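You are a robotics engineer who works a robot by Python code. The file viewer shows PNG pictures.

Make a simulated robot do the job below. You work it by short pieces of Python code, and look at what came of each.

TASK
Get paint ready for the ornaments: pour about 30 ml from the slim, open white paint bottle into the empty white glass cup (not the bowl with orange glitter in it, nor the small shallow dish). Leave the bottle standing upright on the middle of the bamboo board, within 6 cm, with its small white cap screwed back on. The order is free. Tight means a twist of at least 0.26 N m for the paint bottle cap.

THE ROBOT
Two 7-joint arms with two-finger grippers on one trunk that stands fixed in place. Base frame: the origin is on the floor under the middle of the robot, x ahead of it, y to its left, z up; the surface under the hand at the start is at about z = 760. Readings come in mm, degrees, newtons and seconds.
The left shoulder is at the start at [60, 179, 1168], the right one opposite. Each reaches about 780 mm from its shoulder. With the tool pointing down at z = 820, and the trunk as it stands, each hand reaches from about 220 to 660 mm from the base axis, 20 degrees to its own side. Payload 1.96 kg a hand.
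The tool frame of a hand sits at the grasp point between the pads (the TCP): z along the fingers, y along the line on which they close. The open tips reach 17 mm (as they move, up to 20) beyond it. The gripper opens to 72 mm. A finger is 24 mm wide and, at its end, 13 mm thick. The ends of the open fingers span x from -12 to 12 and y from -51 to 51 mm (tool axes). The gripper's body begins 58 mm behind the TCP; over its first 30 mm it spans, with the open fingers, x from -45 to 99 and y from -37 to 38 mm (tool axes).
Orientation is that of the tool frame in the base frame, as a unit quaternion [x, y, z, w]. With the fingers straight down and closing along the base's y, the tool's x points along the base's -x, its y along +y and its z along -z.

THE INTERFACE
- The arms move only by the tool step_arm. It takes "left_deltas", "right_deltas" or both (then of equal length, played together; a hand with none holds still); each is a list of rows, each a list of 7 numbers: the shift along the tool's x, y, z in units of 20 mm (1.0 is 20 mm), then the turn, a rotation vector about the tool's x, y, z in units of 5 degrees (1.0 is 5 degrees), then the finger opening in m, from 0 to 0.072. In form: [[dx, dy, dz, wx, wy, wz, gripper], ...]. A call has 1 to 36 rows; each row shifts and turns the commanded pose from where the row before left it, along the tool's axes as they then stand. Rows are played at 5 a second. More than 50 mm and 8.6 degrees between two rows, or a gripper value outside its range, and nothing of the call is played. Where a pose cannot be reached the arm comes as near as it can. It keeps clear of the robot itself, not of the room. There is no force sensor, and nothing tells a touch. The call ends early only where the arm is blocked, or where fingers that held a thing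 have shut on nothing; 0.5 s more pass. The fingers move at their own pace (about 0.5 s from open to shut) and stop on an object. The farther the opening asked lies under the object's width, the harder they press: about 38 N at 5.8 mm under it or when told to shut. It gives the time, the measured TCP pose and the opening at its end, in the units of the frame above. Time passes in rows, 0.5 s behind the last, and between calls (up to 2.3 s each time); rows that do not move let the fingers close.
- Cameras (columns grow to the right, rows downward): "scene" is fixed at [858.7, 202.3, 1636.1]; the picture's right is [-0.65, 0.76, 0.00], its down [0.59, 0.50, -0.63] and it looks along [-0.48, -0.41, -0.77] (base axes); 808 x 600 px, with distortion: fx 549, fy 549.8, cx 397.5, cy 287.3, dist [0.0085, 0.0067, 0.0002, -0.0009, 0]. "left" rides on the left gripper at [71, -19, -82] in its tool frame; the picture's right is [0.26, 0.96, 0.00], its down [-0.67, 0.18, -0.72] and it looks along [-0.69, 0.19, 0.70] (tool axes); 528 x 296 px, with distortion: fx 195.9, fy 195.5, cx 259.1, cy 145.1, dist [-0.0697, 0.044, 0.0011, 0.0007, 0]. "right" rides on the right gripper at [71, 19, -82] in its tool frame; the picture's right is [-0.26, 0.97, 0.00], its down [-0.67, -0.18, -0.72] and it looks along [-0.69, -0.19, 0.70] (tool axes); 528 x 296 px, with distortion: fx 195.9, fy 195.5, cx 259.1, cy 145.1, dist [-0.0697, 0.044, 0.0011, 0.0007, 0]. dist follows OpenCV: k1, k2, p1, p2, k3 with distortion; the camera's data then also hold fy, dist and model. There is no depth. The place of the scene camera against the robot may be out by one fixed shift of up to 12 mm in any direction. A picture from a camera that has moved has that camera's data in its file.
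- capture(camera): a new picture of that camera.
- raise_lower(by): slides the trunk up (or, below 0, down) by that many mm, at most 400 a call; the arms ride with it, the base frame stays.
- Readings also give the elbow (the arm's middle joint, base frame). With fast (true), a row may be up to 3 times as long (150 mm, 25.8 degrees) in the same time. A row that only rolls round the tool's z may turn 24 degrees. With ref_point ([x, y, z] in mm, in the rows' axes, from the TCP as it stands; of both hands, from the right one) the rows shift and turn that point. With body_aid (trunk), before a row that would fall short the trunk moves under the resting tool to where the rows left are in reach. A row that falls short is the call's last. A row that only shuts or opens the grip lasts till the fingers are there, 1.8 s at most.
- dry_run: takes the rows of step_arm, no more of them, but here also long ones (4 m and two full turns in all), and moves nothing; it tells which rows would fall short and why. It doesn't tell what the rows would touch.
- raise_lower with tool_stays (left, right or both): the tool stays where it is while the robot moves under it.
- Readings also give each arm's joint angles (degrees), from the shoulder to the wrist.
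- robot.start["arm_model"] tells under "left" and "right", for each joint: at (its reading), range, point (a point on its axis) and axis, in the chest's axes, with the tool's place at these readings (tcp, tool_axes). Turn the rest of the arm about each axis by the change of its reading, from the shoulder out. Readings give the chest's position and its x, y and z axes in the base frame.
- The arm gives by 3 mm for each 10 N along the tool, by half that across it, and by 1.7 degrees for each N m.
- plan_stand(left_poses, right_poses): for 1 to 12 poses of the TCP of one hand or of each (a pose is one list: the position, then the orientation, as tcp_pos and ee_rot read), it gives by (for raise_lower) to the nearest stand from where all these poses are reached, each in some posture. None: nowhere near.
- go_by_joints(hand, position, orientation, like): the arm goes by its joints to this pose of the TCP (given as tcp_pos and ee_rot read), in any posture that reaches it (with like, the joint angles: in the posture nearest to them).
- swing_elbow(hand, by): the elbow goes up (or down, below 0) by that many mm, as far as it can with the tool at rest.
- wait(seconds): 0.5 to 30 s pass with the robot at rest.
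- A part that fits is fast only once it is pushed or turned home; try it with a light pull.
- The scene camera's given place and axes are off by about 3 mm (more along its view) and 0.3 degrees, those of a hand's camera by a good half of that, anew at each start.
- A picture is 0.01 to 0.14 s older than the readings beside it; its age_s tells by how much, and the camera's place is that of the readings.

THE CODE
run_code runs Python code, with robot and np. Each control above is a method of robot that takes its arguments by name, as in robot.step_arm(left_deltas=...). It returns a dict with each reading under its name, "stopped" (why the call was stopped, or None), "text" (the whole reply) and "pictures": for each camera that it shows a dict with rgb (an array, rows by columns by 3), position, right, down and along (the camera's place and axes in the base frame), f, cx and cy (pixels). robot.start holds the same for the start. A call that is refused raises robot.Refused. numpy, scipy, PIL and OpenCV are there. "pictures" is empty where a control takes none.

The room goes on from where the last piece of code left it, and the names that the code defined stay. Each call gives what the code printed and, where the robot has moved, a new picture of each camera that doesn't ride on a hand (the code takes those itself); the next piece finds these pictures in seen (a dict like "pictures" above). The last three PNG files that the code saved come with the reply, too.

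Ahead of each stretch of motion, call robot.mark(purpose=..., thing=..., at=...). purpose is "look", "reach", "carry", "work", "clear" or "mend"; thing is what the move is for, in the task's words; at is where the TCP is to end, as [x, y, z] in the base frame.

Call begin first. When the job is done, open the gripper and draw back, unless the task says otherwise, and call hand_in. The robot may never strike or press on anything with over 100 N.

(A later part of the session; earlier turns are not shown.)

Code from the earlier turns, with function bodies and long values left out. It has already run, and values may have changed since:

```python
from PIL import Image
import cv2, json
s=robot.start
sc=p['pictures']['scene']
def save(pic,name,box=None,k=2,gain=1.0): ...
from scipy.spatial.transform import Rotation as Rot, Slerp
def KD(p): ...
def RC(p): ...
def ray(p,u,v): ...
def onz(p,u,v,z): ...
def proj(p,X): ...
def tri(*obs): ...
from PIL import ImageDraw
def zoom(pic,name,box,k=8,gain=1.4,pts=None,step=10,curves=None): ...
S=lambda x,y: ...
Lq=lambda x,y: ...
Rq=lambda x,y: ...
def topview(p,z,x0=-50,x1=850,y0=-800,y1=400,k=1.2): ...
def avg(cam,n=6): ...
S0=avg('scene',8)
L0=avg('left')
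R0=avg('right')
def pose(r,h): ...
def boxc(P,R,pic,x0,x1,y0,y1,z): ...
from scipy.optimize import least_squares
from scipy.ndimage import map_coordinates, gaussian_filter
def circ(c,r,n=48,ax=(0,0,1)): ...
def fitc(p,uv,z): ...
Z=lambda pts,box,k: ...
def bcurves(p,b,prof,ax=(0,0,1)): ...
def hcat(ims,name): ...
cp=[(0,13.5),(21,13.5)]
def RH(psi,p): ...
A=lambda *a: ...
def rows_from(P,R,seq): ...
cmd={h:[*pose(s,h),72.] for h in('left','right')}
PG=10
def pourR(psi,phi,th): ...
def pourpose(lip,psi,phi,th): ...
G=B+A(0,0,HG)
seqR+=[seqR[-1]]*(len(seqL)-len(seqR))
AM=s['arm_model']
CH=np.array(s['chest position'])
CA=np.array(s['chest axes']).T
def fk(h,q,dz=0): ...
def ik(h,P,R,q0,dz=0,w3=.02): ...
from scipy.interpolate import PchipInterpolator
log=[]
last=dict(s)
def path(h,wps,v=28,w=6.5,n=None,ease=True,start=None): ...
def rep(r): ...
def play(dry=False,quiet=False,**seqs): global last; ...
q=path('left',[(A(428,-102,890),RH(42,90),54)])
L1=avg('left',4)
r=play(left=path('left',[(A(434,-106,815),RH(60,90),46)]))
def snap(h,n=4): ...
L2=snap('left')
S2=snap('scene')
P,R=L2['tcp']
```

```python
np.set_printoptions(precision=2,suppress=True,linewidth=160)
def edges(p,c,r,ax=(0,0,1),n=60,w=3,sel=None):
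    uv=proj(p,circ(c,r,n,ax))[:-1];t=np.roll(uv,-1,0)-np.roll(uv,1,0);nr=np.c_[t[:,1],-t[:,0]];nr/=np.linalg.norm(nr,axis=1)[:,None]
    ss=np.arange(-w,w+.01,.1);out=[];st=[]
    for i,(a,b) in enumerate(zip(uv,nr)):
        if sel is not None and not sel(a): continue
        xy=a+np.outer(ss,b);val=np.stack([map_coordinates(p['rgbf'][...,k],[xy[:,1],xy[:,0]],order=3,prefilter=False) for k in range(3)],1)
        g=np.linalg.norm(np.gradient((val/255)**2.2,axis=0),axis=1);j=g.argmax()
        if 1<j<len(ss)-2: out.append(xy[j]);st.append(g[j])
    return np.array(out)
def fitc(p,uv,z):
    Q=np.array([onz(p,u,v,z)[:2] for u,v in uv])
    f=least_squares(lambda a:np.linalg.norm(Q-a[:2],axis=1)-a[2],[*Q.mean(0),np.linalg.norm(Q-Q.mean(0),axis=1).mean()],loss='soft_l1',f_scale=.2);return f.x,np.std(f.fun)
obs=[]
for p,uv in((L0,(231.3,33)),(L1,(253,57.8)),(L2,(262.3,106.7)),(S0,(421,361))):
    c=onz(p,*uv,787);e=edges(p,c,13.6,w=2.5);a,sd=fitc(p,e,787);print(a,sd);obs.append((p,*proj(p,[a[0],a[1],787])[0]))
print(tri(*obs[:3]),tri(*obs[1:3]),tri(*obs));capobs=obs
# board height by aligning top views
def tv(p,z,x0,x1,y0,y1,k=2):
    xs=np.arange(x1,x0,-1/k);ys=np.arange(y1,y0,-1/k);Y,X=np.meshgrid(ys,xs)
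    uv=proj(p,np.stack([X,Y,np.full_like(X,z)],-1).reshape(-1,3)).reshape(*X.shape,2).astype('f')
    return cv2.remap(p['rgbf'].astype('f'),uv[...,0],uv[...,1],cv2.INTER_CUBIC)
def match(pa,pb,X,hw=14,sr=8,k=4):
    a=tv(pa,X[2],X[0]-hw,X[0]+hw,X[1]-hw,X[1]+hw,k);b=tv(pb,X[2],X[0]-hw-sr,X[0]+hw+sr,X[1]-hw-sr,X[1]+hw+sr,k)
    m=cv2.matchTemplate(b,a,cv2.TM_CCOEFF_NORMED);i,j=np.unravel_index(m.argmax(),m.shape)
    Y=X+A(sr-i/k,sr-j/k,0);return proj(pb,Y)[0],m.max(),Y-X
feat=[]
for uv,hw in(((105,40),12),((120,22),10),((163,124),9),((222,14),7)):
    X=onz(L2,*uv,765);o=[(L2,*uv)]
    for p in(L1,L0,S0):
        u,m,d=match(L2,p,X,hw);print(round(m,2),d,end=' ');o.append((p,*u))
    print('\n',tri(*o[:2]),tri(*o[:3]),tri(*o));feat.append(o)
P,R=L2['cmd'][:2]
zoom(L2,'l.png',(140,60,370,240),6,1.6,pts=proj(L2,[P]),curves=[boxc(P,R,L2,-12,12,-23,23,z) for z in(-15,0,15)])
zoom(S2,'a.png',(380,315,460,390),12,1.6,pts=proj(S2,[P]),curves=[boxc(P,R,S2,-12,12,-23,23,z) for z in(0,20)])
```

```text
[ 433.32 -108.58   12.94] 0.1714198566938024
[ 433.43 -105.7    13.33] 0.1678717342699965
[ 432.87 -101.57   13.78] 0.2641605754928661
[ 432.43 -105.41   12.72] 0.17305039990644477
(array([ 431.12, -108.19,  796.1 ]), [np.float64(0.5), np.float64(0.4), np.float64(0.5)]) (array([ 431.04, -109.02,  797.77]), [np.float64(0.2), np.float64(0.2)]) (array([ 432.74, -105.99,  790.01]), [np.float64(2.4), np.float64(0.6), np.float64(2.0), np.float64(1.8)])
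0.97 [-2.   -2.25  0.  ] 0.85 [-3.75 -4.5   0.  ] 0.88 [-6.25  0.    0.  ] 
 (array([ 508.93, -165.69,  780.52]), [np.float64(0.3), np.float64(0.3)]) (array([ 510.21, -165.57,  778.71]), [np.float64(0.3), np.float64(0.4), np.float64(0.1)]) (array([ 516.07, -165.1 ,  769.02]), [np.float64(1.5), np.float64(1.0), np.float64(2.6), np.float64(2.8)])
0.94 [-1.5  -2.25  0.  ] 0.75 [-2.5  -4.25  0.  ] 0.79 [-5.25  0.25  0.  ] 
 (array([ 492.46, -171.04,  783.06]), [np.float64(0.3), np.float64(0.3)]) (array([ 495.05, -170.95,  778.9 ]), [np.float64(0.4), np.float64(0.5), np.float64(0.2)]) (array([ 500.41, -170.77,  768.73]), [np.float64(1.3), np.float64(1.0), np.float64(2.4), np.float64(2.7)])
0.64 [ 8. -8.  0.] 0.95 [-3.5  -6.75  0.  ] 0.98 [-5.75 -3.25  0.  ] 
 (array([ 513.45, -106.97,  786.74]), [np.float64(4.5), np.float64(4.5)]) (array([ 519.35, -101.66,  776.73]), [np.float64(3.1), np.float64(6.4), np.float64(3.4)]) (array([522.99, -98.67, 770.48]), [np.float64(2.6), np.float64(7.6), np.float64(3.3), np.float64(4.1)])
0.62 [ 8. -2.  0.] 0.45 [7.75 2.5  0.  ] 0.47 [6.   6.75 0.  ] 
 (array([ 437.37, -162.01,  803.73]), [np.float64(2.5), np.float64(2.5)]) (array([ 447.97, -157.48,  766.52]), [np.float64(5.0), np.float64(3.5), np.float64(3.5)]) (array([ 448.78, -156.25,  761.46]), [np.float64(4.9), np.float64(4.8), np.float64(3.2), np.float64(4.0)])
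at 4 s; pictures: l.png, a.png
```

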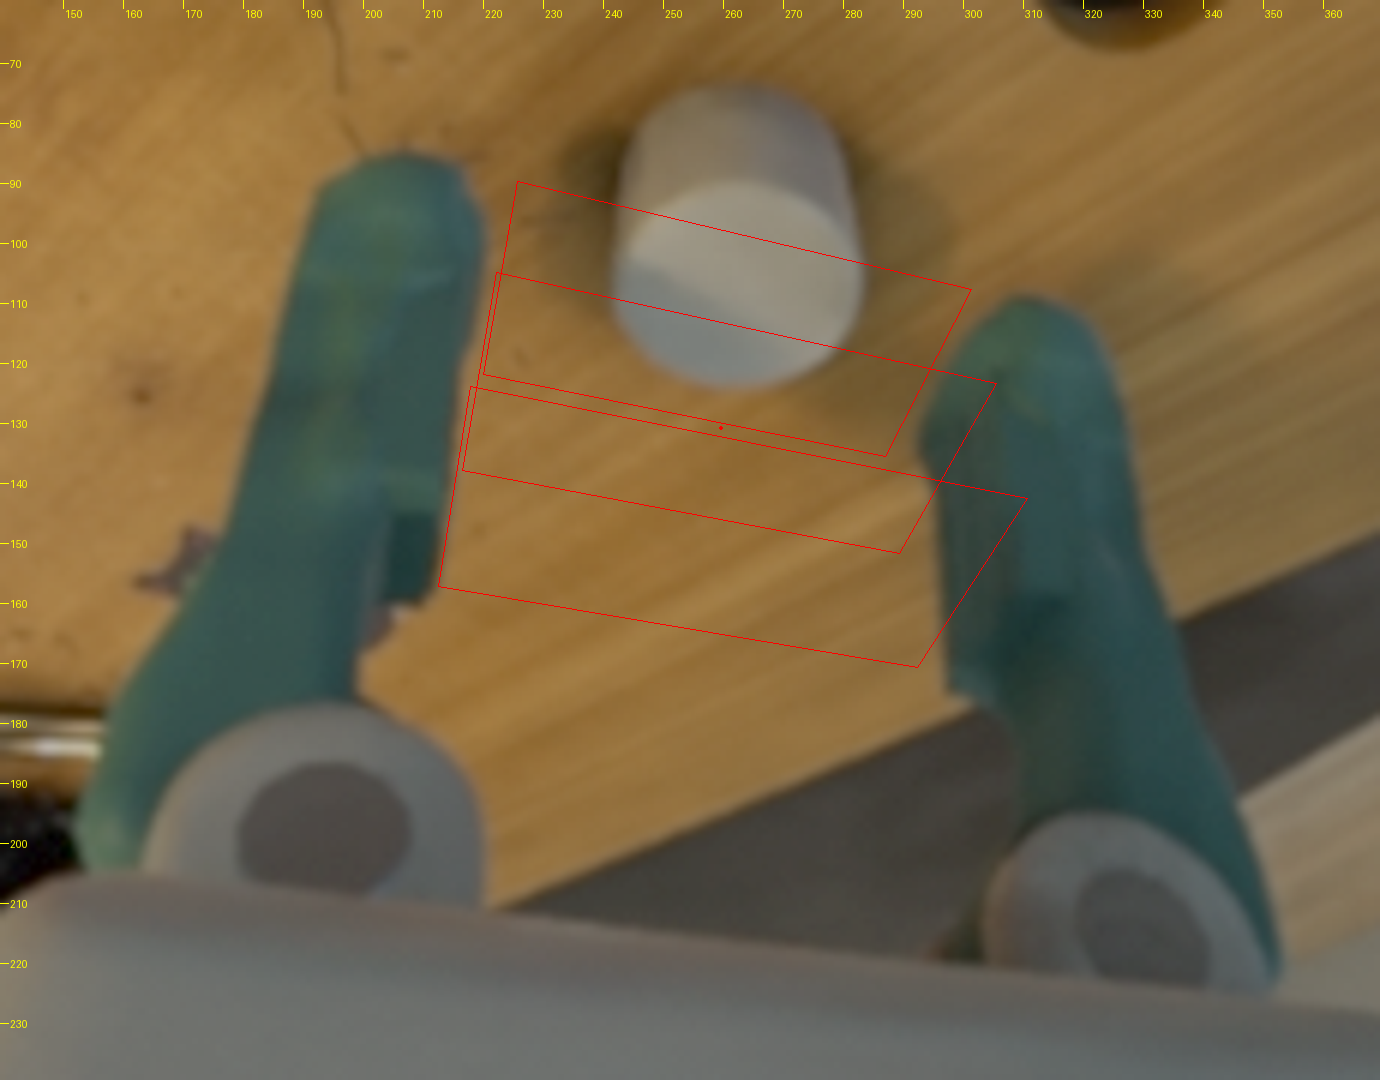

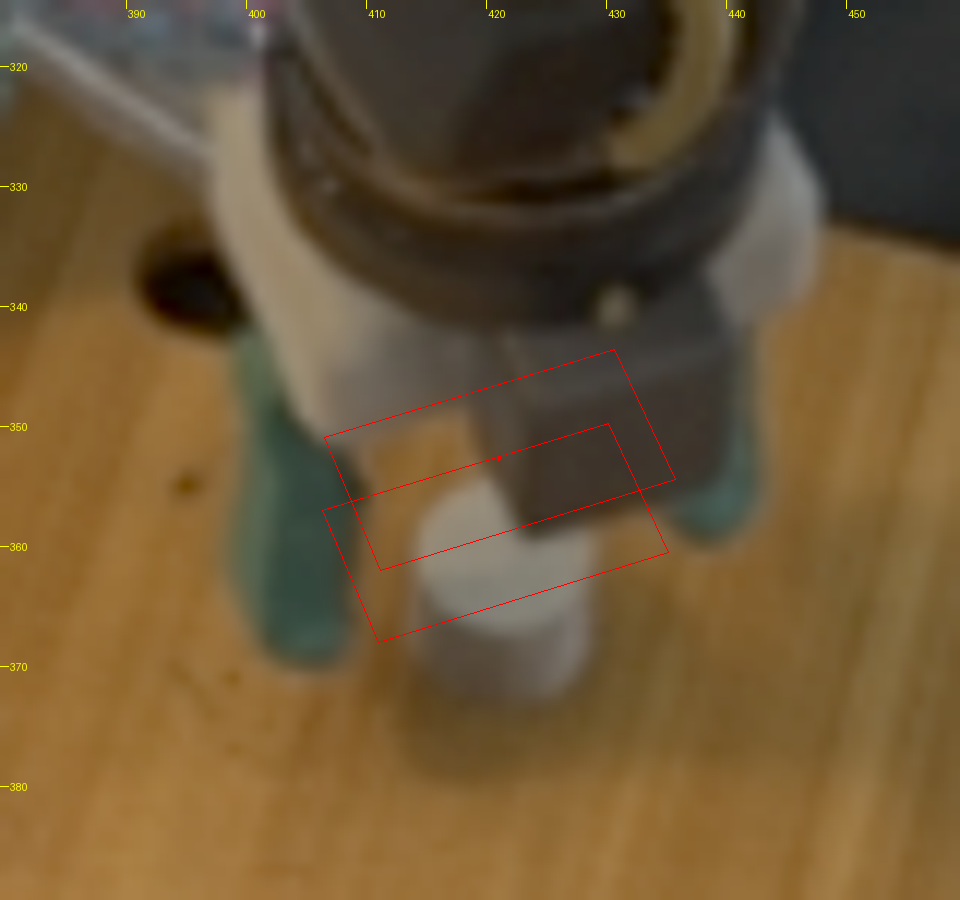

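```python
ims=[]
for p in(S0,L0,L1,L2):
    a=tv(p,774,380,600,-230,10,3);ims.append(Image.fromarray(np.clip(a*1.4,0,255).astype(np.uint8)))
im=Image.new('RGB',(1440,1320))
for i,m in enumerate(ims): im.paste(m,((i%2)*720,(i//2)*660))
im.save('a.png')
zoom(R0,'r.png',(60,0,528,220),3,1.6,step=20)
zoom(S0,'b.png',(110,80,450,320),4,1.6,step=20)
```

```text
at 4 s; pictures: a.png, r.png, b.png
```

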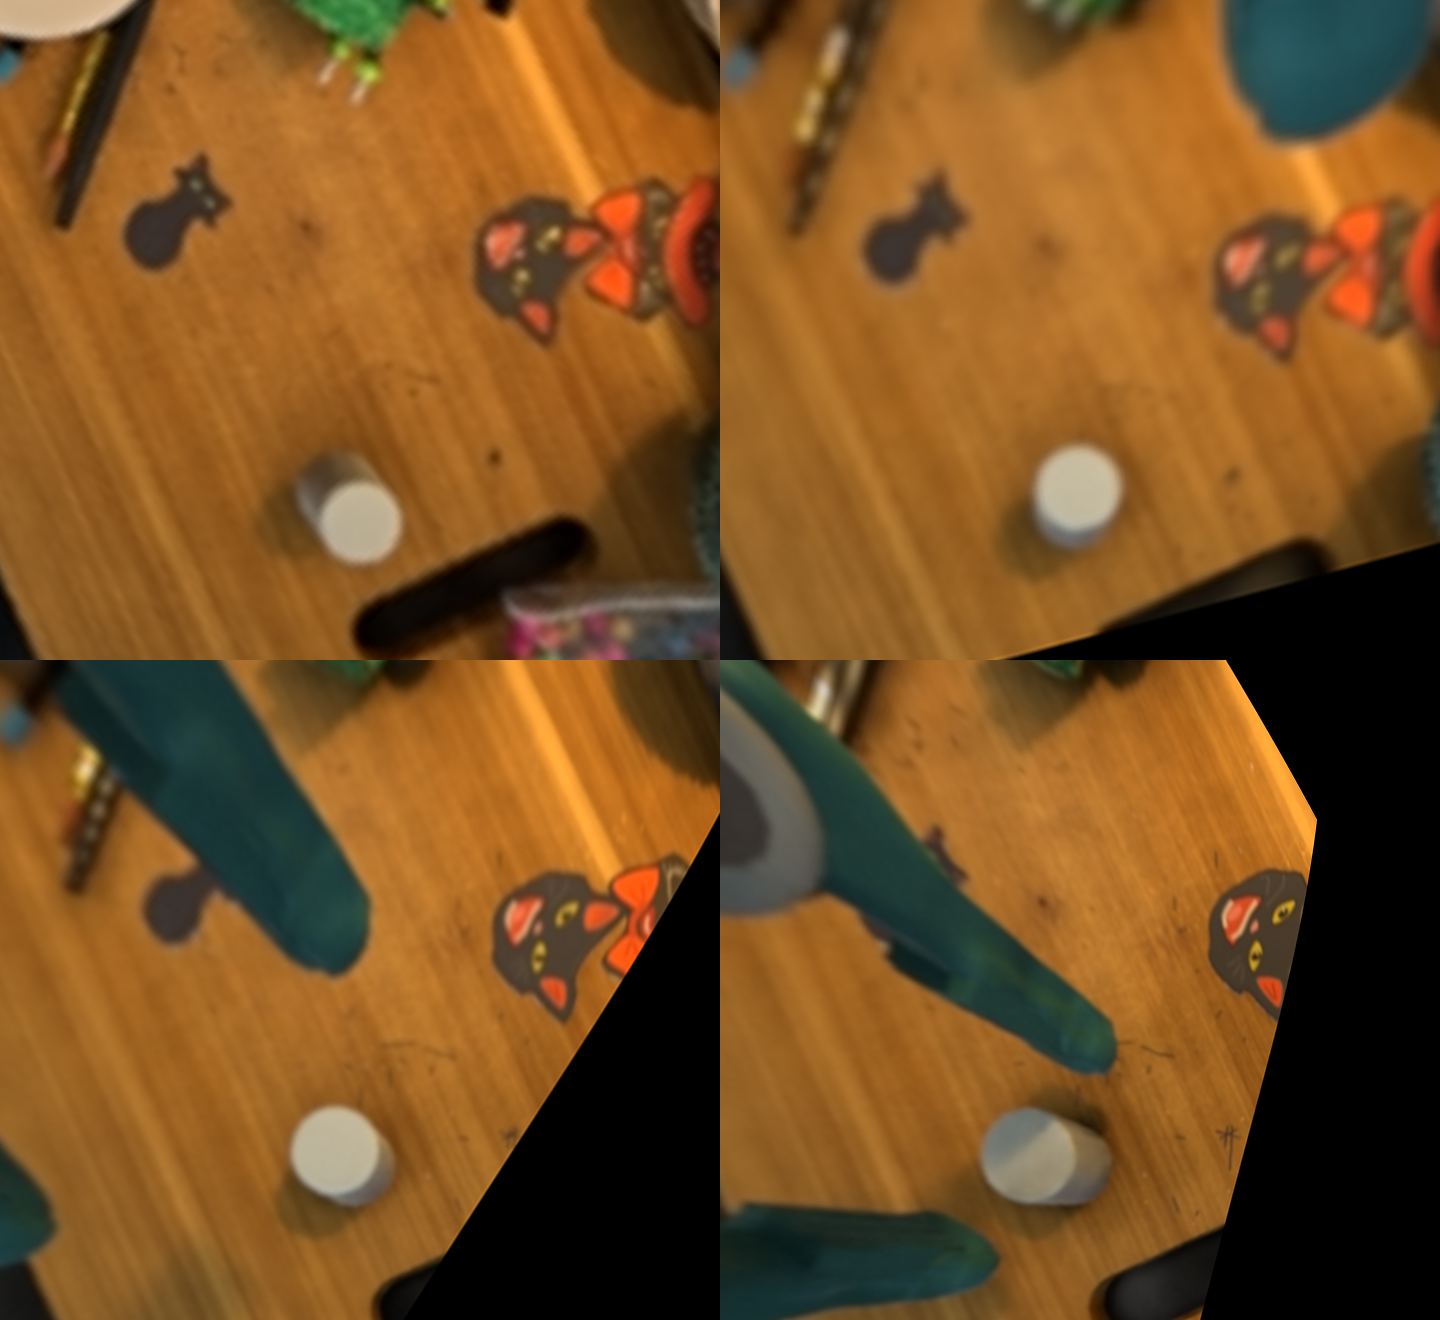

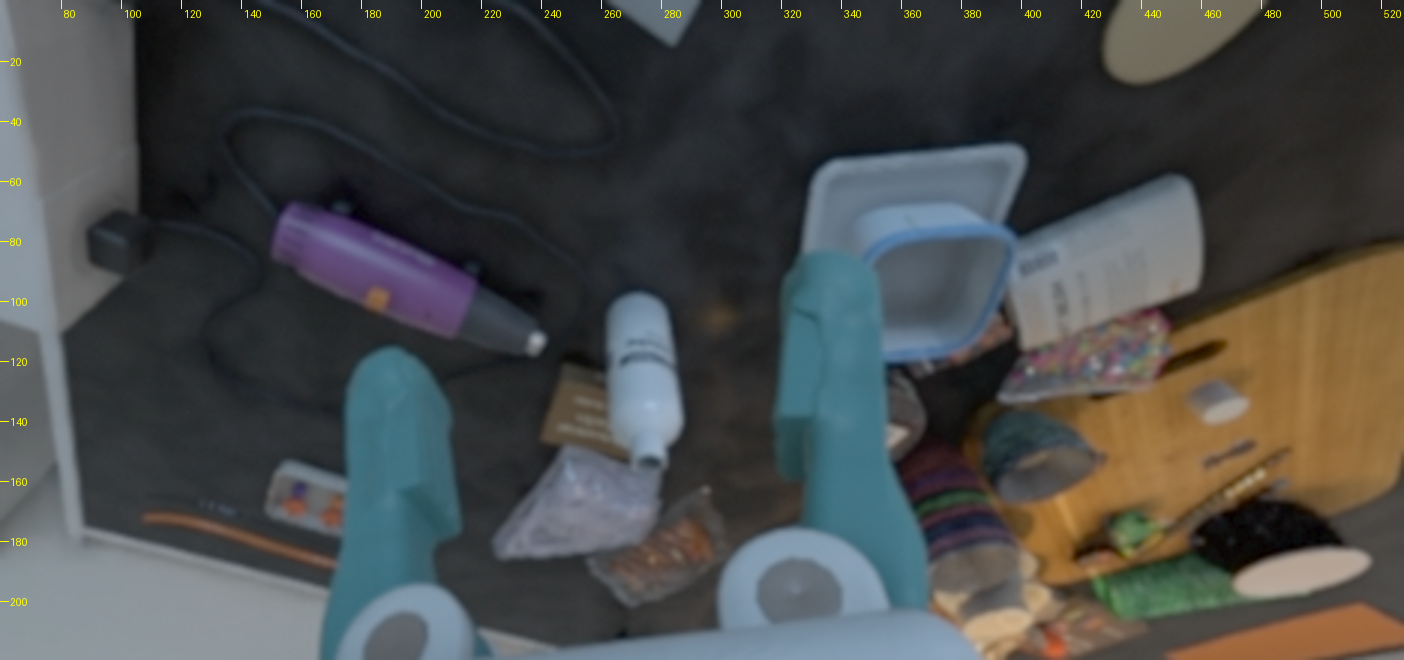

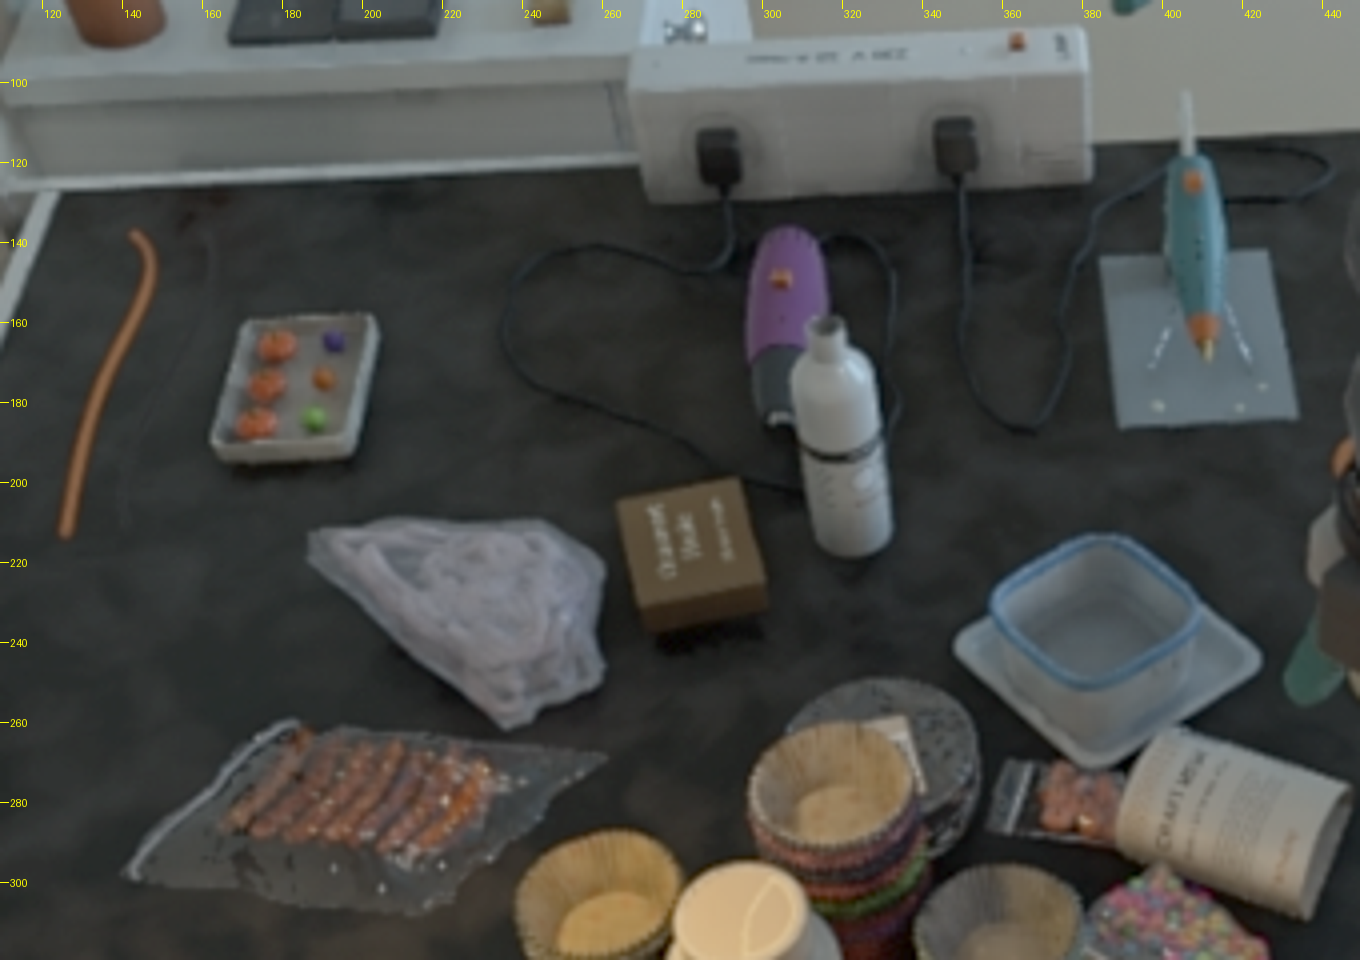

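```python
for p in(S0,S2,sc):p['cam']='scene'
for p in(L0,L1,L2):p['cam']='left'
R0['cam']='right'
T=lambda x,y:A(600-y/3,10-x/3,774)
tracks=[]  # (kind, obs, sigma)
def track(ref,X,others,hw,kind=None,sg=.4,sr=11):
    o=[(ref,*proj(ref,X)[0])]
    for p in others:
        u,m,d=match(ref,p,X,hw,sr);print(round(float(m),2),d[:2],end=' ')
        if m>.7 and np.abs(d).max()<sr-.3:o.append((p,*u))
    print();tracks.append((kind,o,sg))
track(L1,T(525,258),[L2,L0,S0],11,'st');track(L1,T(535,312),[L2,L0,S0],9,'st');track(L1,T(615,243),[L0,S0],12,'st')
track(L0,T(175,255),[L1,S0],12,'st');track(L0,T(222,205),[S0],13,'st');track(L2,T(325,243),[L0,S0],9,'bd')
tracks.append(('bd',[(L1,*proj(L1,T(510,475))[0]),(L2,*proj(L2,T(508,476))[0]),(L0,*proj(L0,T(512,475))[0]),(S0,*proj(S0,T(494,458))[0])],.5))
tracks.append((None,[(L1,*proj(L1,T(74,226))[0]),(L0,*proj(L0,T(77,232))[0]),(S0,*proj(S0,T(63,225))[0])],.8))
tracks.append((None,capobs+[(R0,468.5,136.3)],.3))
def ctr(p,uv,z,r,w=3):
    c=onz(p,*uv,z)
    for i in range(2):
        a,sd=fitc(p,edges(p,c,r,w=w),z);c=A(a[0],a[1],z);r=a[2]
    print(a,sd);return (p,*proj(p,c)[0])
tracks.append((None,[ctr(S0,S(674,897)[1:],835,42),ctr(L0,Lq(658,370)[1:],835,42),ctr(R0,Rq(1235,476)[1:],835,42,2)],.4))
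sb=lambda x,y:(S0,110+x/4-.5,80+y/4-.5);rb=lambda x,y:(R0,60+x/3-.5,y/3-.5)
for a,b in[((780,278),(377,298)),((1119,429),(675,47)),((333,341),(300,490)),((275,345),(295,504)),((132,232),(144,519)),((617,498),(540,440))]: tracks.append((None,[sb(*a),rb(*b)],.7))
tracks.append((None,[(S0,316,161.2),(R0,276.3,153.7)],.4))
cal={c:np.zeros(6) for c in('scene','left','right')}
def fix(p,d=None):
    d=cal[p['cam']] if d is None else d;q=dict(p);Rm=RC(p);q['position']=p['position']+Rm@d[:3]
    M=Rm@Rot.from_rotvec(d[3:],degrees=True).as_matrix();q['right'],q['down'],q['along']=M.T;return q
def ba(tracks,verbose=True):
    X0=np.array([tri(*o)[0] for _,o,_ in tracks]);cams=['scene','left','right']
    def f(x):
        D=dict(zip(cams,x[:18].reshape(3,6)));zb=x[18];X=x[19:].reshape(-1,3);res=[D['scene']/A(6,6,7,.25,.25,.25),D['left']/A(1,1,1.5,.15,.15,.15),D['right']/A(1,1,1.5,.15,.15,.15)];cache={}
        for (k,o,sg),Y in zip(tracks,X):
            for p,u,v in o:
                if id(p) not in cache: cache[id(p)]=fix(p,D[p['cam']])
                res.append((proj(cache[id(p)],Y)[0]-[u,v])/sg)
            if k: res.append([(Y[2]-zb-(.8 if k=='st' else 0))/(.7 if k=='st' else .2)])
        return np.concatenate(res)
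    o=least_squares(f,np.r_[np.zeros(18),774,X0.ravel()],loss='soft_l1');sd=np.sqrt(np.diag(np.linalg.inv(o.jac.T@o.jac)))
    for i,c in enumerate(cams): cal[c]=o.x[6*i:6*i+6];print(c,cal[c],sd[6*i:6*i+6])
    print('board',o.x[18],sd[18],'rms',np.sqrt(np.mean(o.fun**2)));X=o.x[19:].reshape(-1,3)
    if verbose:
        for Y,(k,ob,sg) in zip(X,tracks): print(k,Y,[round(float(np.linalg.norm(proj(fix(p),Y)[0]-[u,v])),1) for p,u,v in ob])
    return X
X=ba(tracks);print(fix(S0)['position']-S0['position'])
```

```text
0.97 [0.5  1.25] 0.92 [-0.75 -0.25] 0.95 [5. 6.] 
0.96 [0.25 1.25] 0.9 [-0.25 -0.25] 0.92 [5. 6.] 
0.91 [-0.5 -0.5] 0.93 [5. 6.] 
0.99 [0.25 0.  ] 0.97 [4.75 6.25] 
0.97 [5.5  6.25] 
0.95 [-0.75 -0.75] 0.98 [5.25 5.5 ] 
[648.05  11.55  41.15] 0.12617837765714646
[643.26   5.42  41.05] 0.2147997204649726
[644.53   5.7   41.91] 1.1215629284254625
scene [-1.73 -4.25  2.84  0.14  0.13  0.24] [3.3  4.19 3.81 0.22 0.18 0.16]
left [ 1.07 -0.38 -0.72 -0.1  -0.02  0.03] [0.85 0.91 1.08 0.13 0.13 0.13]
right [-0.1   0.25  0.32 -0.07  0.02 -0.03] [0.95 0.95 1.31 0.14 0.09 0.12]
board 773.8140688969344 1.5252916132006777 rms 0.48105366919524134
st [ 512.84 -164.29  774.73] [0.7, 0.3, 0.1, 0.1]
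st [ 494.79 -167.56  774.67] [0.8, 0.3, 0.2, 0.1]
st [ 517.74 -194.75  774.52] [0.1, 0.2, 0.1]
st [514.41 -47.66 774.39] [0.2, 0.3, 0.2]
st [531.54 -63.08 774.51] [0.1, 0.1]
bd [518.3  -98.3  773.82] [0.0, 0.1, 0.1]
bd [ 440.45 -159.63  773.83] [0.3, 0.4, 0.6, 0.3]
None [521.27 -15.86 777.16] [0.6, 0.3, 0.3]
None [ 430.45 -107.51  795.44] [0.2, 0.6, 0.1, 0.0, 0.3]
None [643.3    5.81 835.41] [0.2, 0.2, 0.5]
None [ 152.76 -696.    813.13] [0.2, 0.1]
None [  78.91 -487.81  760.93] [0.1, 0.1]
None [ 343.22 -903.64  774.73] [0.2, 0.2]
None [ 367.34 -930.29  770.89] [0.5, 0.6]
None [  352.39 -1112.8    763.45] [0.2, 0.2]
None [ 330.48 -650.78  783.39] [0.1, 0.1]
None [ 246.17 -545.66  906.81] [0.0, 0.0]
[-2.74 -4.62  0.49]
at 4 s; pictures: none, as the robot has not moved
```

```python
P,R=L2['cmd'][:2]
for p in(L2,fix(L2)):
    e=edges(p,onz(p,262.3,106.7,795.5),13,w=2.5)
    for z in(794.5,795.5,796.5): a,_=fitc(p,e,z);print(z,a,R.inv().apply(A(a[0],a[1],z)-P))
robot.mark(purpose='reach',thing='small white cap',at=[431.5,-107,798])
r=play(left=path('left',[(A(431.5,-107,798),RH(60,90),42)],v=7))
L3=snap('left');S3=snap('scene');L3['cam']='left';S3['cam']='scene'
P,R=cmd['left'][:2];print(R.inv().apply(L3['position']-P))
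cp=[(0,13),(21.5,13)]
zoom(L3,'l.png',(170,70,350,200),7,1.6,pts=proj(fix(L3),[P]),curves=bcurves(fix(L3),[430.5,-107.3,774],cp))
```

```text
794.5 [ 431.72 -106.71   12.85] [ 1.75  1.62 20.5 ]
795.5 [ 431.57 -107.39   12.73] [ 2.42  1.41 19.5 ]
796.5 [ 431.42 -108.08   12.61] [ 3.09  1.2  18.5 ]
794.5 [ 430.63 -106.77   12.9 ] [ 2.35  2.53 20.5 ]
795.5 [ 430.48 -107.46   12.78] [ 3.02  2.32 19.5 ]
796.5 [ 430.33 -108.15   12.66] [ 3.7   2.11 18.5 ]
left P [ 431.6 -105.3  799.9] dP [0.1 1.7 1.9] dR(tool) [0.1, 0.06, -0.16] open 41.3 q [-43.6, 69.9, -8.7, 77.2, 15.2, 33.9, 88.0]
right P [  68.5 -527.3 1049.7] dP [ 0.3 -0.3  0. ] dR(tool) [0.0, 0.11, 0.0] open 72.0 q [87.9, 12.5, -1.0, 119.8, 0.2, 47.7, -89.0]
t 5.7 stopped None chest [1.5, -1.5, 1167.9]
[ 70.06 -18.86 -82.2 ]
at 6 s; pictures: scene, l.png
```

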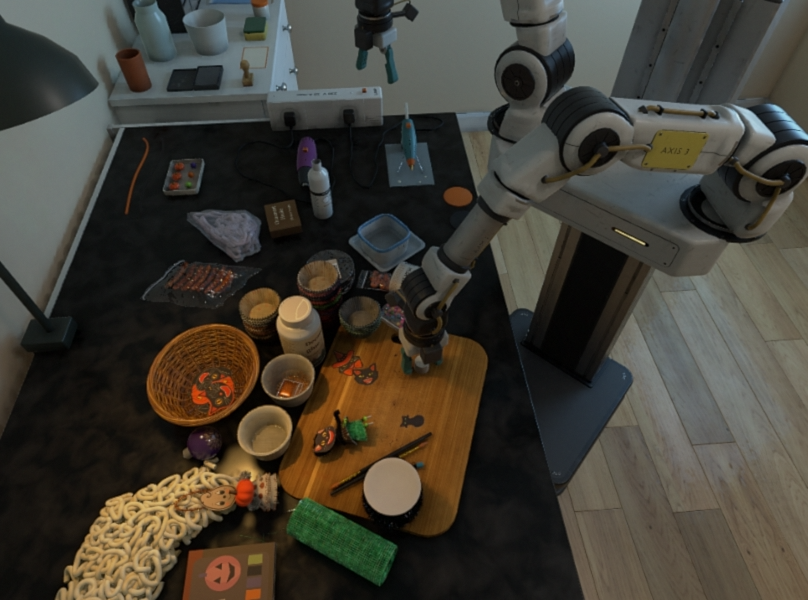

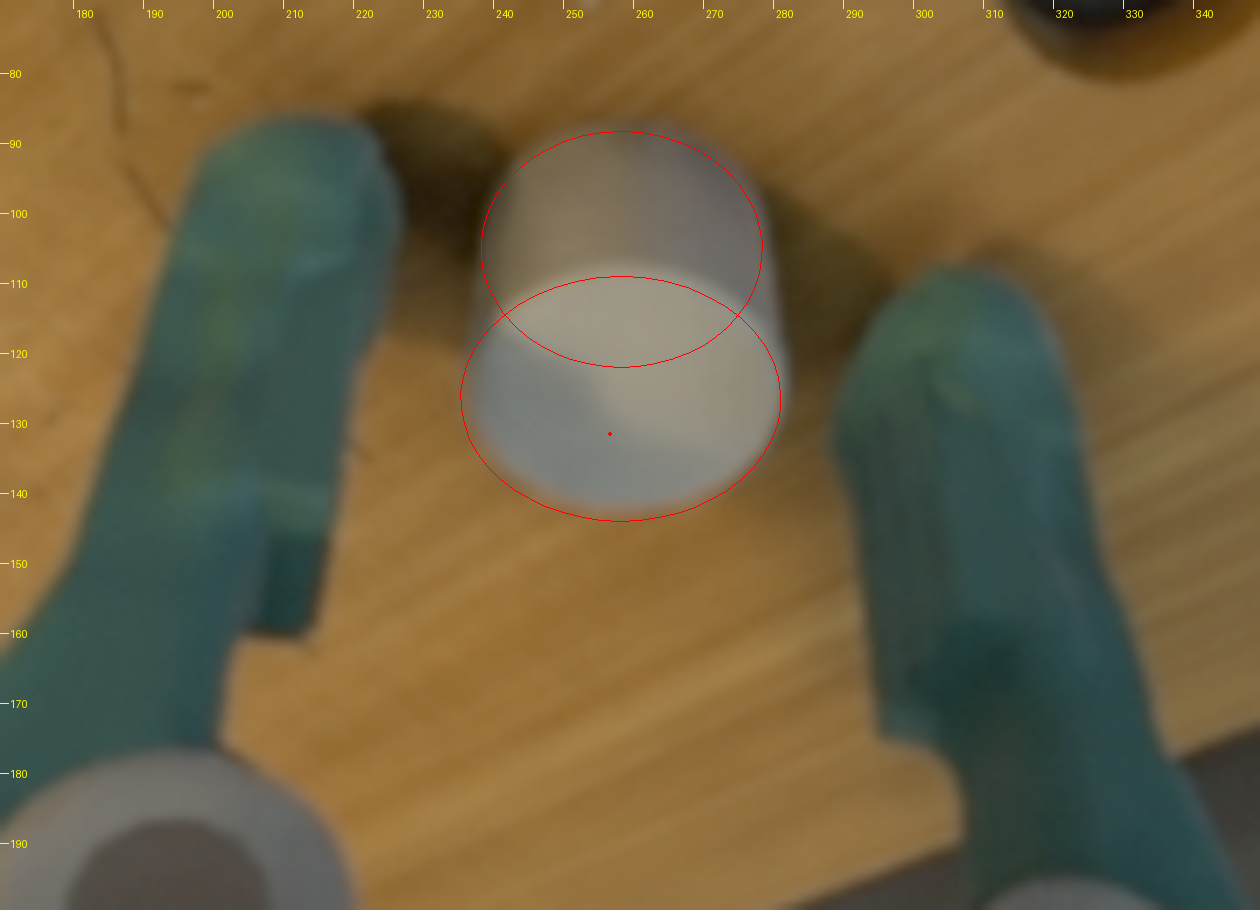

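```python
def snap(h,n=4):
    p=avg(h,n);p['cam']=h
    if h!='scene': p['tcp']=pose(last,h);p['cmd']=list(cmd[h])
    else: p['cmds']={k:list(v) for k,v in cmd.items()}
    return p
P,R=cmd['left'][:2]
r=play(left=[(P,R,0)]);print(r['text'])
L4=snap('left');print(R.inv().apply(L4['position']-P))
zoom(L4,'l.png',(170,70,350,200),7,1.6)
qa=np.array(last['right_joint angles'])
psi=-45;hd=A(np.cos(np.radians(psi)),np.sin(np.radians(psi)),0);B=A(246.3,-545.7,760);HG=97;G=B+A(0,0,HG)
pre=G-80*hd+A(0,0,65)
qb,e=ik('right',pre,RH(psi,20),A(85,60,0,130,-40,-85,-10));print(qb,e)
for t in np.linspace(0,1,9):
    p,r_,pts=fk('right',qa+t*(qb-qa));print(p,p+r_.apply([99,19,-80]),pts[5],pts[3])
```

```text
left P [ 431.7 -105.5  800. ] dP [0.2 1.5 2. ] dR(tool) [0.1, 0.06, -0.16] open 26.0 q [-43.6, 69.9, -8.8, 77.1, 15.1, 34.0, 88.1]
right P [  68.5 -527.3 1049.7] dP [ 0.3 -0.3  0. ] dR(tool) [0.0, 0.11, 0.0] open 72.0 q [87.9, 12.5, -1.0, 119.8, 0.2, 47.7, -89.0]
t 6.3 stopped None chest [1.5, -1.6, 1167.9]
t: 6.3
left_tcp_pos: [431.7, -105.5, 800.0]
left_ee_rot: [-0.501, 0.865, -0.001, 0.0]
left_opening: 26.0
left_joint angles: [-43.6, 69.9, -8.8, 77.1, 15.1, 34.0, 88.1]
left_elbow: [255.0, -1.4, 1229.6]
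right_tcp_pos: [68.5, -527.3, 1049.7]
right_ee_rot: [0.0, 1.0, 0.0, -0.001]
right_opening: 72.0
right_joint angles: [87.9, 12.5, -1.0, 119.8, 0.2, 47.7, -89.0]
right_elbow: [60.1, -271.4, 1419.6]
left joints allow a turn about the tool's z of: [300.0, -100.0]
trunk travel left (down, up): [-713.0, 277.0]
chest position: [1.5, -1.6, 1167.9]
chest axes: [[1.0, 0.0, -0.0009], [0.0, 1.0, 0.0018], [0.0009, -0.0018, 1.0]]
[ 70.18 -19.04 -82.2 ]
[ 88.46  54.54  -0.17 141.54 -40.89 -82.05 -11.01] 4.8998793215640185e-05
[  67.47 -524.77 1051.21] [ -31.43 -505.78 1131.33] [  67.69 -524.84 1239.21] [  63.31 -270.03 1424.29]
[  59.   -547.12 1010.34] [ -33.97 -507.   1089.76] [  67.77 -519.75 1196.13] [  64.09 -293.08 1414.77]
[  59.2  -563.48  975.37] [ -31.61 -505.61 1045.84] [  67.66 -509.32 1155.2 ] [  64.77 -315.16 1403.17]
[  69.02 -572.49  946.28] [ -23.33 -501.28 1000.72] [  67.4  -493.98 1117.09] [  65.36 -336.09 1389.61]
[  87.72 -572.78  923.62] [  -7.83 -493.05  956.4 ] [  67.01 -474.26 1082.4 ] [  65.85 -355.69 1374.18]
[ 113.02 -563.56  908.59] [  15.85 -479.5   915.84] [  66.53 -450.74 1051.61] [  66.26 -373.8  1357.02]
[ 141.36 -545.19  902.68] [  47.59 -459.31  882.85] [  65.99 -424.1  1025.15] [  66.57 -390.26 1338.27]
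[ 168.42 -519.4   907.08] [  85.57 -432.    861.7 ] [  65.4  -395.01 1003.31] [  66.78 -404.94 1318.1 ]
[ 189.73 -489.13  922.  ] [ 126.07 -398.6   856.33] [  64.81 -364.21  986.3 ] [  66.91 -417.71 1296.66]
at 6 s; pictures: scene, l.png
```

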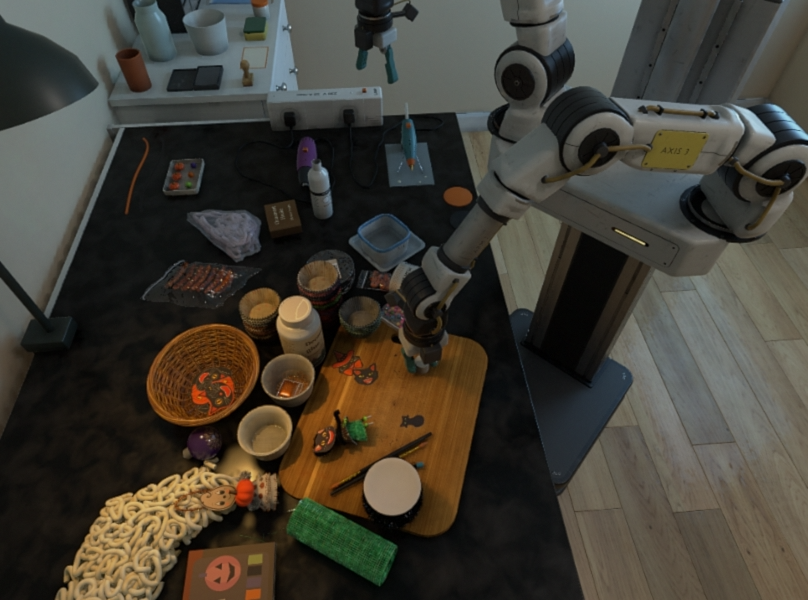

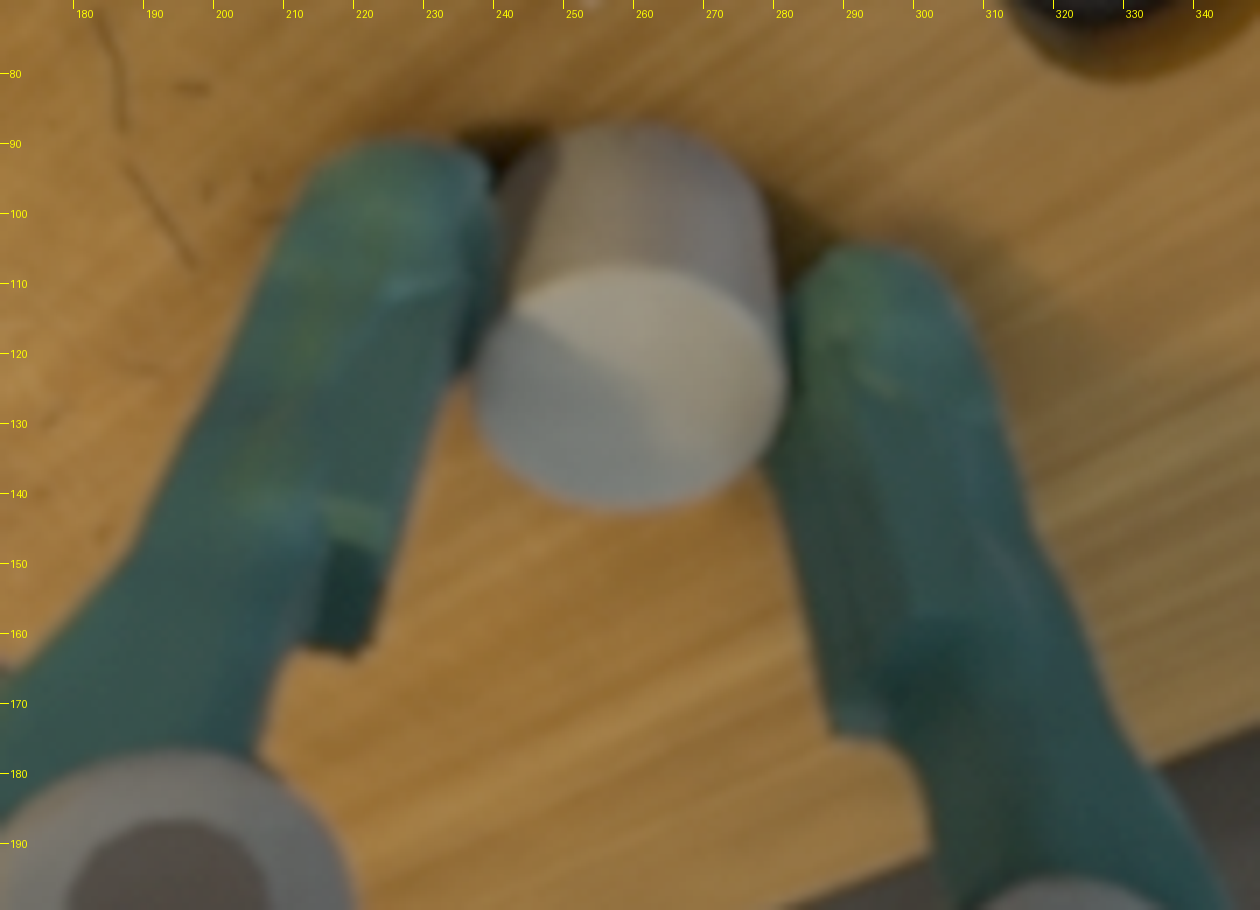

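```python
robot.mark(purpose='carry',thing='small white cap',at=[445,85,965])
r=play(left=path('left',[(A(432,-104,840),RH(63,90),0),(A(436,-50,920),RH(85,90),0),(A(445,85,965),RH(115,90),0)]))
L5=snap('left');zoom(L5,'l.png',(170,70,350,200),5,1.6)
qb2=ik('right',pre,RH(psi,20),qb)[0];print(qb2)
```

```text
left P [443.9  85.7 967.2] dP [-1.1  0.7  2.2] dR(tool) [0.0, 0.0, 0.09] open 26.0 q [-36.6, 35.0, -27.1, 109.5, 23.8, 40.9, 110.3]
right P [  68.4 -527.5 1049.6] dP [ 0.2 -0.5 -0.1] dR(tool) [0.0, 0.11, 0.0] open 72.0 q [87.9, 12.7, -1.0, 119.6, 0.2, 47.8, -89.0]
t 9.3 stopped None chest [1.4, -1.0, 1167.9]
[ 88.68  54.54  -0.01 141.54 -40.96 -81.95 -11.13]
at 9 s; pictures: scene, l.png
```

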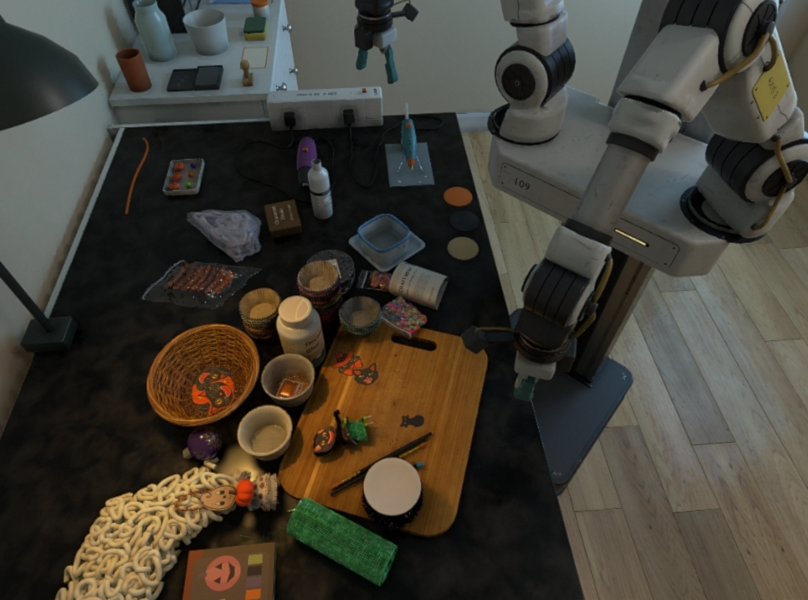

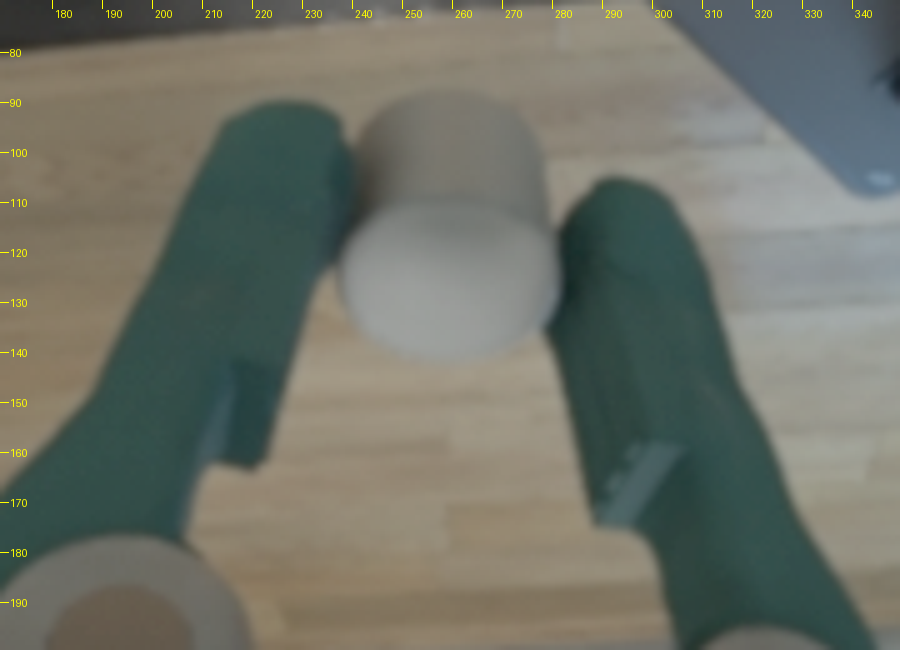

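```python
S5=snap('scene',8)
robot.mark(purpose='reach',thing='paint bottle',at=[246,-546,857])
Rp=RH(psi,22);qb,e=ik('right',pre,Rp,qb)
r=robot.go_by_joints(hand='right',position=pre.tolist(),orientation=Rp.as_quat().tolist(),like=qb.tolist())
cmd['right']=[pre.copy(),Rp,72.];last={**last,**r};rep(last);print(r['text'])
R1=snap('right');S6=snap('scene')
prof=[(0,22),(3,22.5),(60,22.5),(115,22.5),(130,10),(147,10.5)]
zoom(R1,'r.png',(120,0,400,220),5,1.3,curves=bcurves(fix(R1),B,prof),step=20)
print(Rp.inv().apply(R1['position']-pre))
```

```text
left P [444.1  85.5 967.2] dP [-0.9  0.5  2.2] dR(tool) [-0.0, 0.0, -0.0] open 26.0 q [-36.6, 35.1, -27.1, 109.4, 23.9, 40.9, 110.4]
right P [ 190.3 -490.1  922.3] dP [ 0.57 -0.97  0.3 ] dR(tool) [-0.03, -0.04, -0.02] open 72.0 q [86.5, 52.6, -1.3, 142.7, -39.8, -80.4, -9.6]
t 12.7 stopped None chest [1.5, -0.9, 1168.0]
t: 12.7
left_tcp_pos: [444.1, 85.5, 967.2]
left_ee_rot: [0.843, -0.537, 0.0, 0.0]
left_opening: 26.0
left_joint angles: [-36.6, 35.1, -27.1, 109.4, 23.9, 40.9, 110.4]
left_elbow: [213.4, 84.8, 1369.7]
right_tcp_pos: [190.3, -490.1, 922.3]
right_ee_rot: [0.317, 0.766, -0.214, 0.517]
right_opening: 72.0
right_joint angles: [86.5, 52.6, -1.3, 142.7, -39.8, -80.4, -9.6]
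right_elbow: [75.1, -416.6, 1303.6]
trunk travel left (down, up): [-713.0, 277.0]
chest position: [1.5, -0.9, 1168.0]
chest axes: [[1.0, 0.0, -0.0009], [0.0, 1.0, 0.0013], [0.0009, -0.0013, 1.0]]
[ 71.72  17.89 -81.42]
at 13 s; pictures: scene, r.png
```

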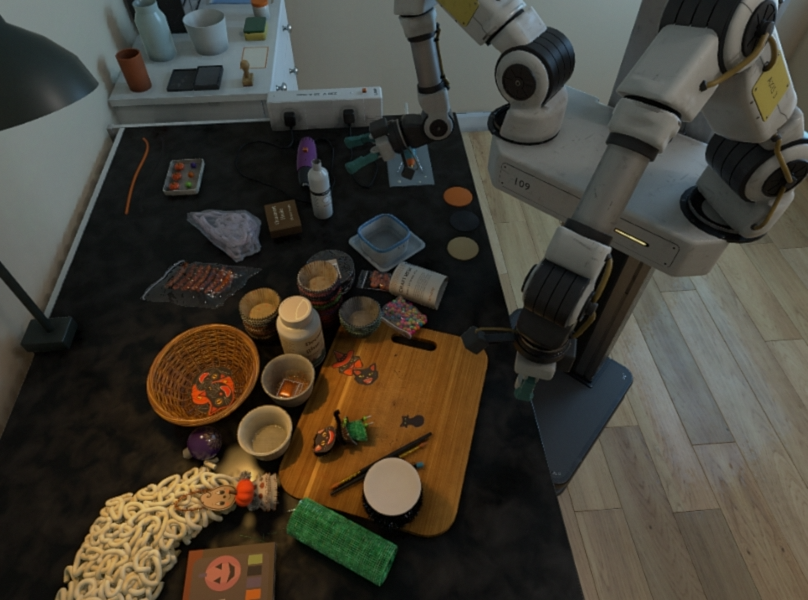

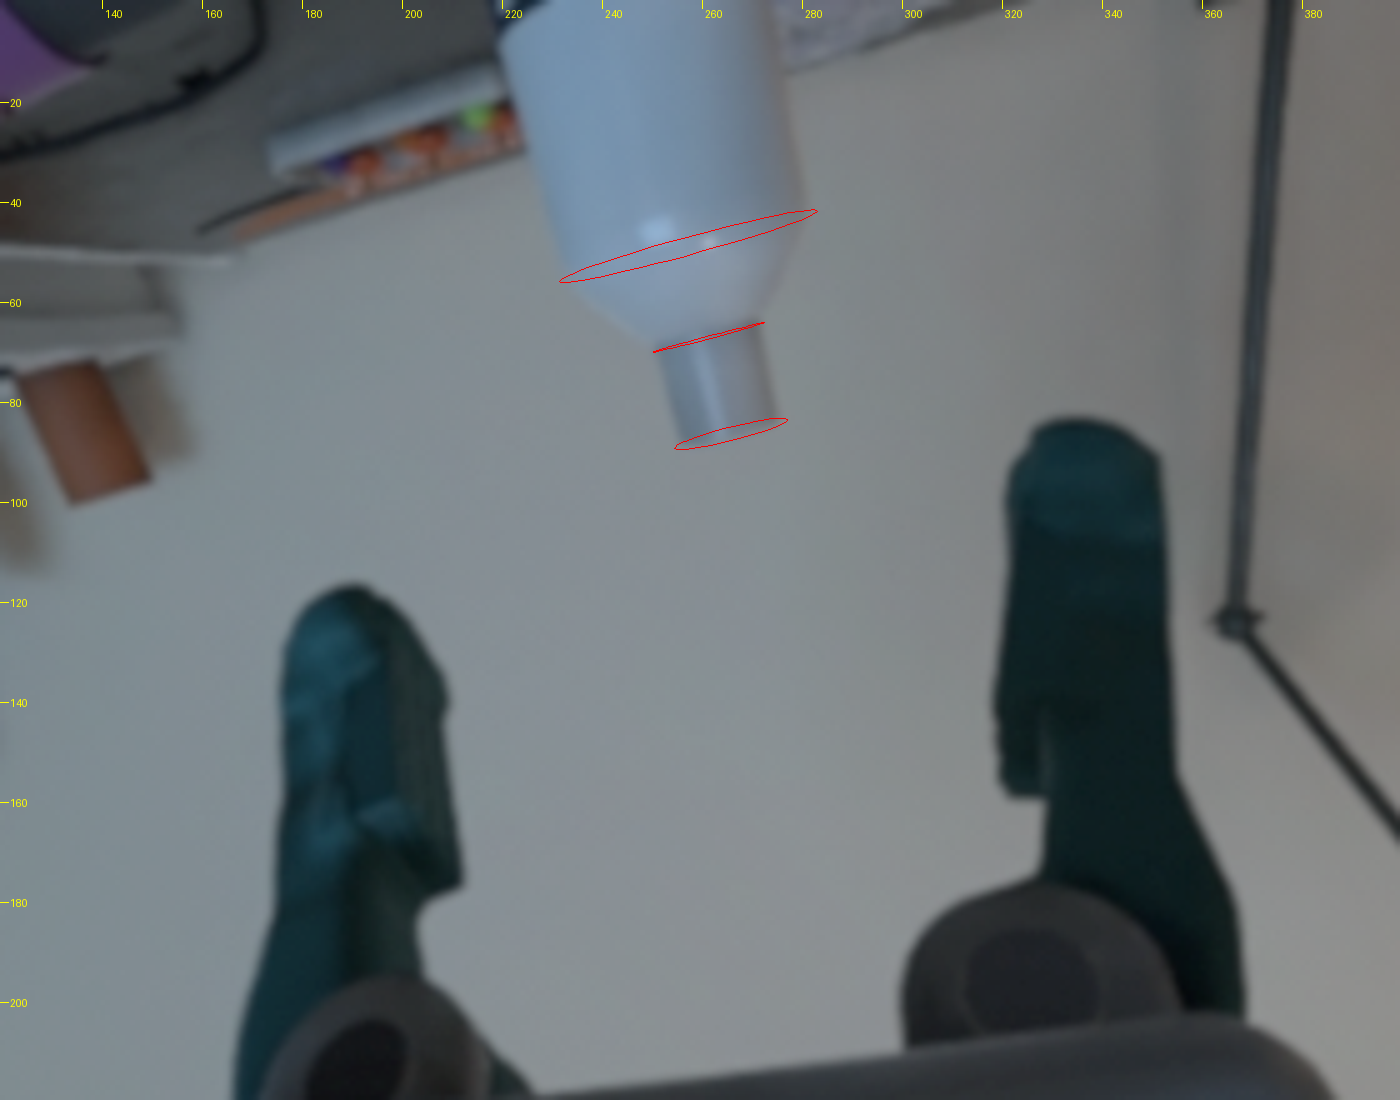

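```python
def sideview(p,b,ax=(0,0,1),h0=-10,h1=160,w=35,k=6,gain=1.3):
    ax=np.array(ax,float);e=np.cross(b-p['position'],ax);e/=np.linalg.norm(e)
    U,H=np.meshgrid(np.arange(-w,w,1/k),np.arange(h1,h0,-1/k));X=b+U[...,None]*e+H[...,None]*ax
    uv=proj(p,X.reshape(-1,3)).reshape(*U.shape,2).astype('f');a=cv2.remap(p['rgbf'].astype('f'),uv[...,0],uv[...,1],cv2.INTER_CUBIC)
    im=Image.fromarray(np.clip(a*gain,0,255).astype(np.uint8));d=ImageDraw.Draw(im)
    for h in range(int(np.ceil(h0/10))*10,h1,10):
        d.text((0,(h1-h)*k-5),str(h),fill='yellow')
        for u in range(-30,31,10): x=(u+w)*k;y=(h1-h)*k;d.line([(x-2,y),(x+2,y)],fill='red');d.line([(x,y-2),(x,y+2)],fill='red')
    return im
hcat([sideview(fix(p),B) for p in(R1,R0,S5)],'a.png')
PG=12;HG=96;B=A(245.8,-546.2,760);G=B+A(0,0,HG);Rg=RH(psi,PG)
q=path('right',[(G-42*hd+A(0,0,20),RH(psi,14),72),(G,Rg,66)],v=16)
play(dry=True,right=q)
r=play(right=q)
R2=snap('right');S7=snap('scene');print(Rg.inv().apply(R2['position']-G))
prof=[(0,22),(3,22.5),(60,22.5),(96,22.5),(110,22.5),(130,9.3),(147,9.3)]
zoom(R2,'r.png',(120,0,400,240),4,1.4,curves=bcurves(fix(R2),B,prof[2:]),pts=proj(fix(R2),G),step=20)
zoom(S7,'b.png',(280,130,420,250),7,1.6)
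```

```text
9 every row is in reach
left P [444.2  85.5 967.1] dP [-0.8  0.5  2.1] dR(tool) [-0.0, 0.0, -0.0] open 26.0 q [-36.6, 35.1, -27.1, 109.5, 23.9, 40.9, 110.4]
right P [ 245.8 -546.5  855. ] dP [-0.  -0.3 -1. ] dR(tool) [0.02, 0.46, -0.24] open 66.7 q [83.6, 73.8, 4.8, 117.4, -35.2, -84.0, -10.7]
t 15.0 stopped None chest [1.7, -1.1, 1168.0]
[ 70.86  17.32 -82.31]
at 15 s; pictures: scene, a.png, r.png, b.png
```

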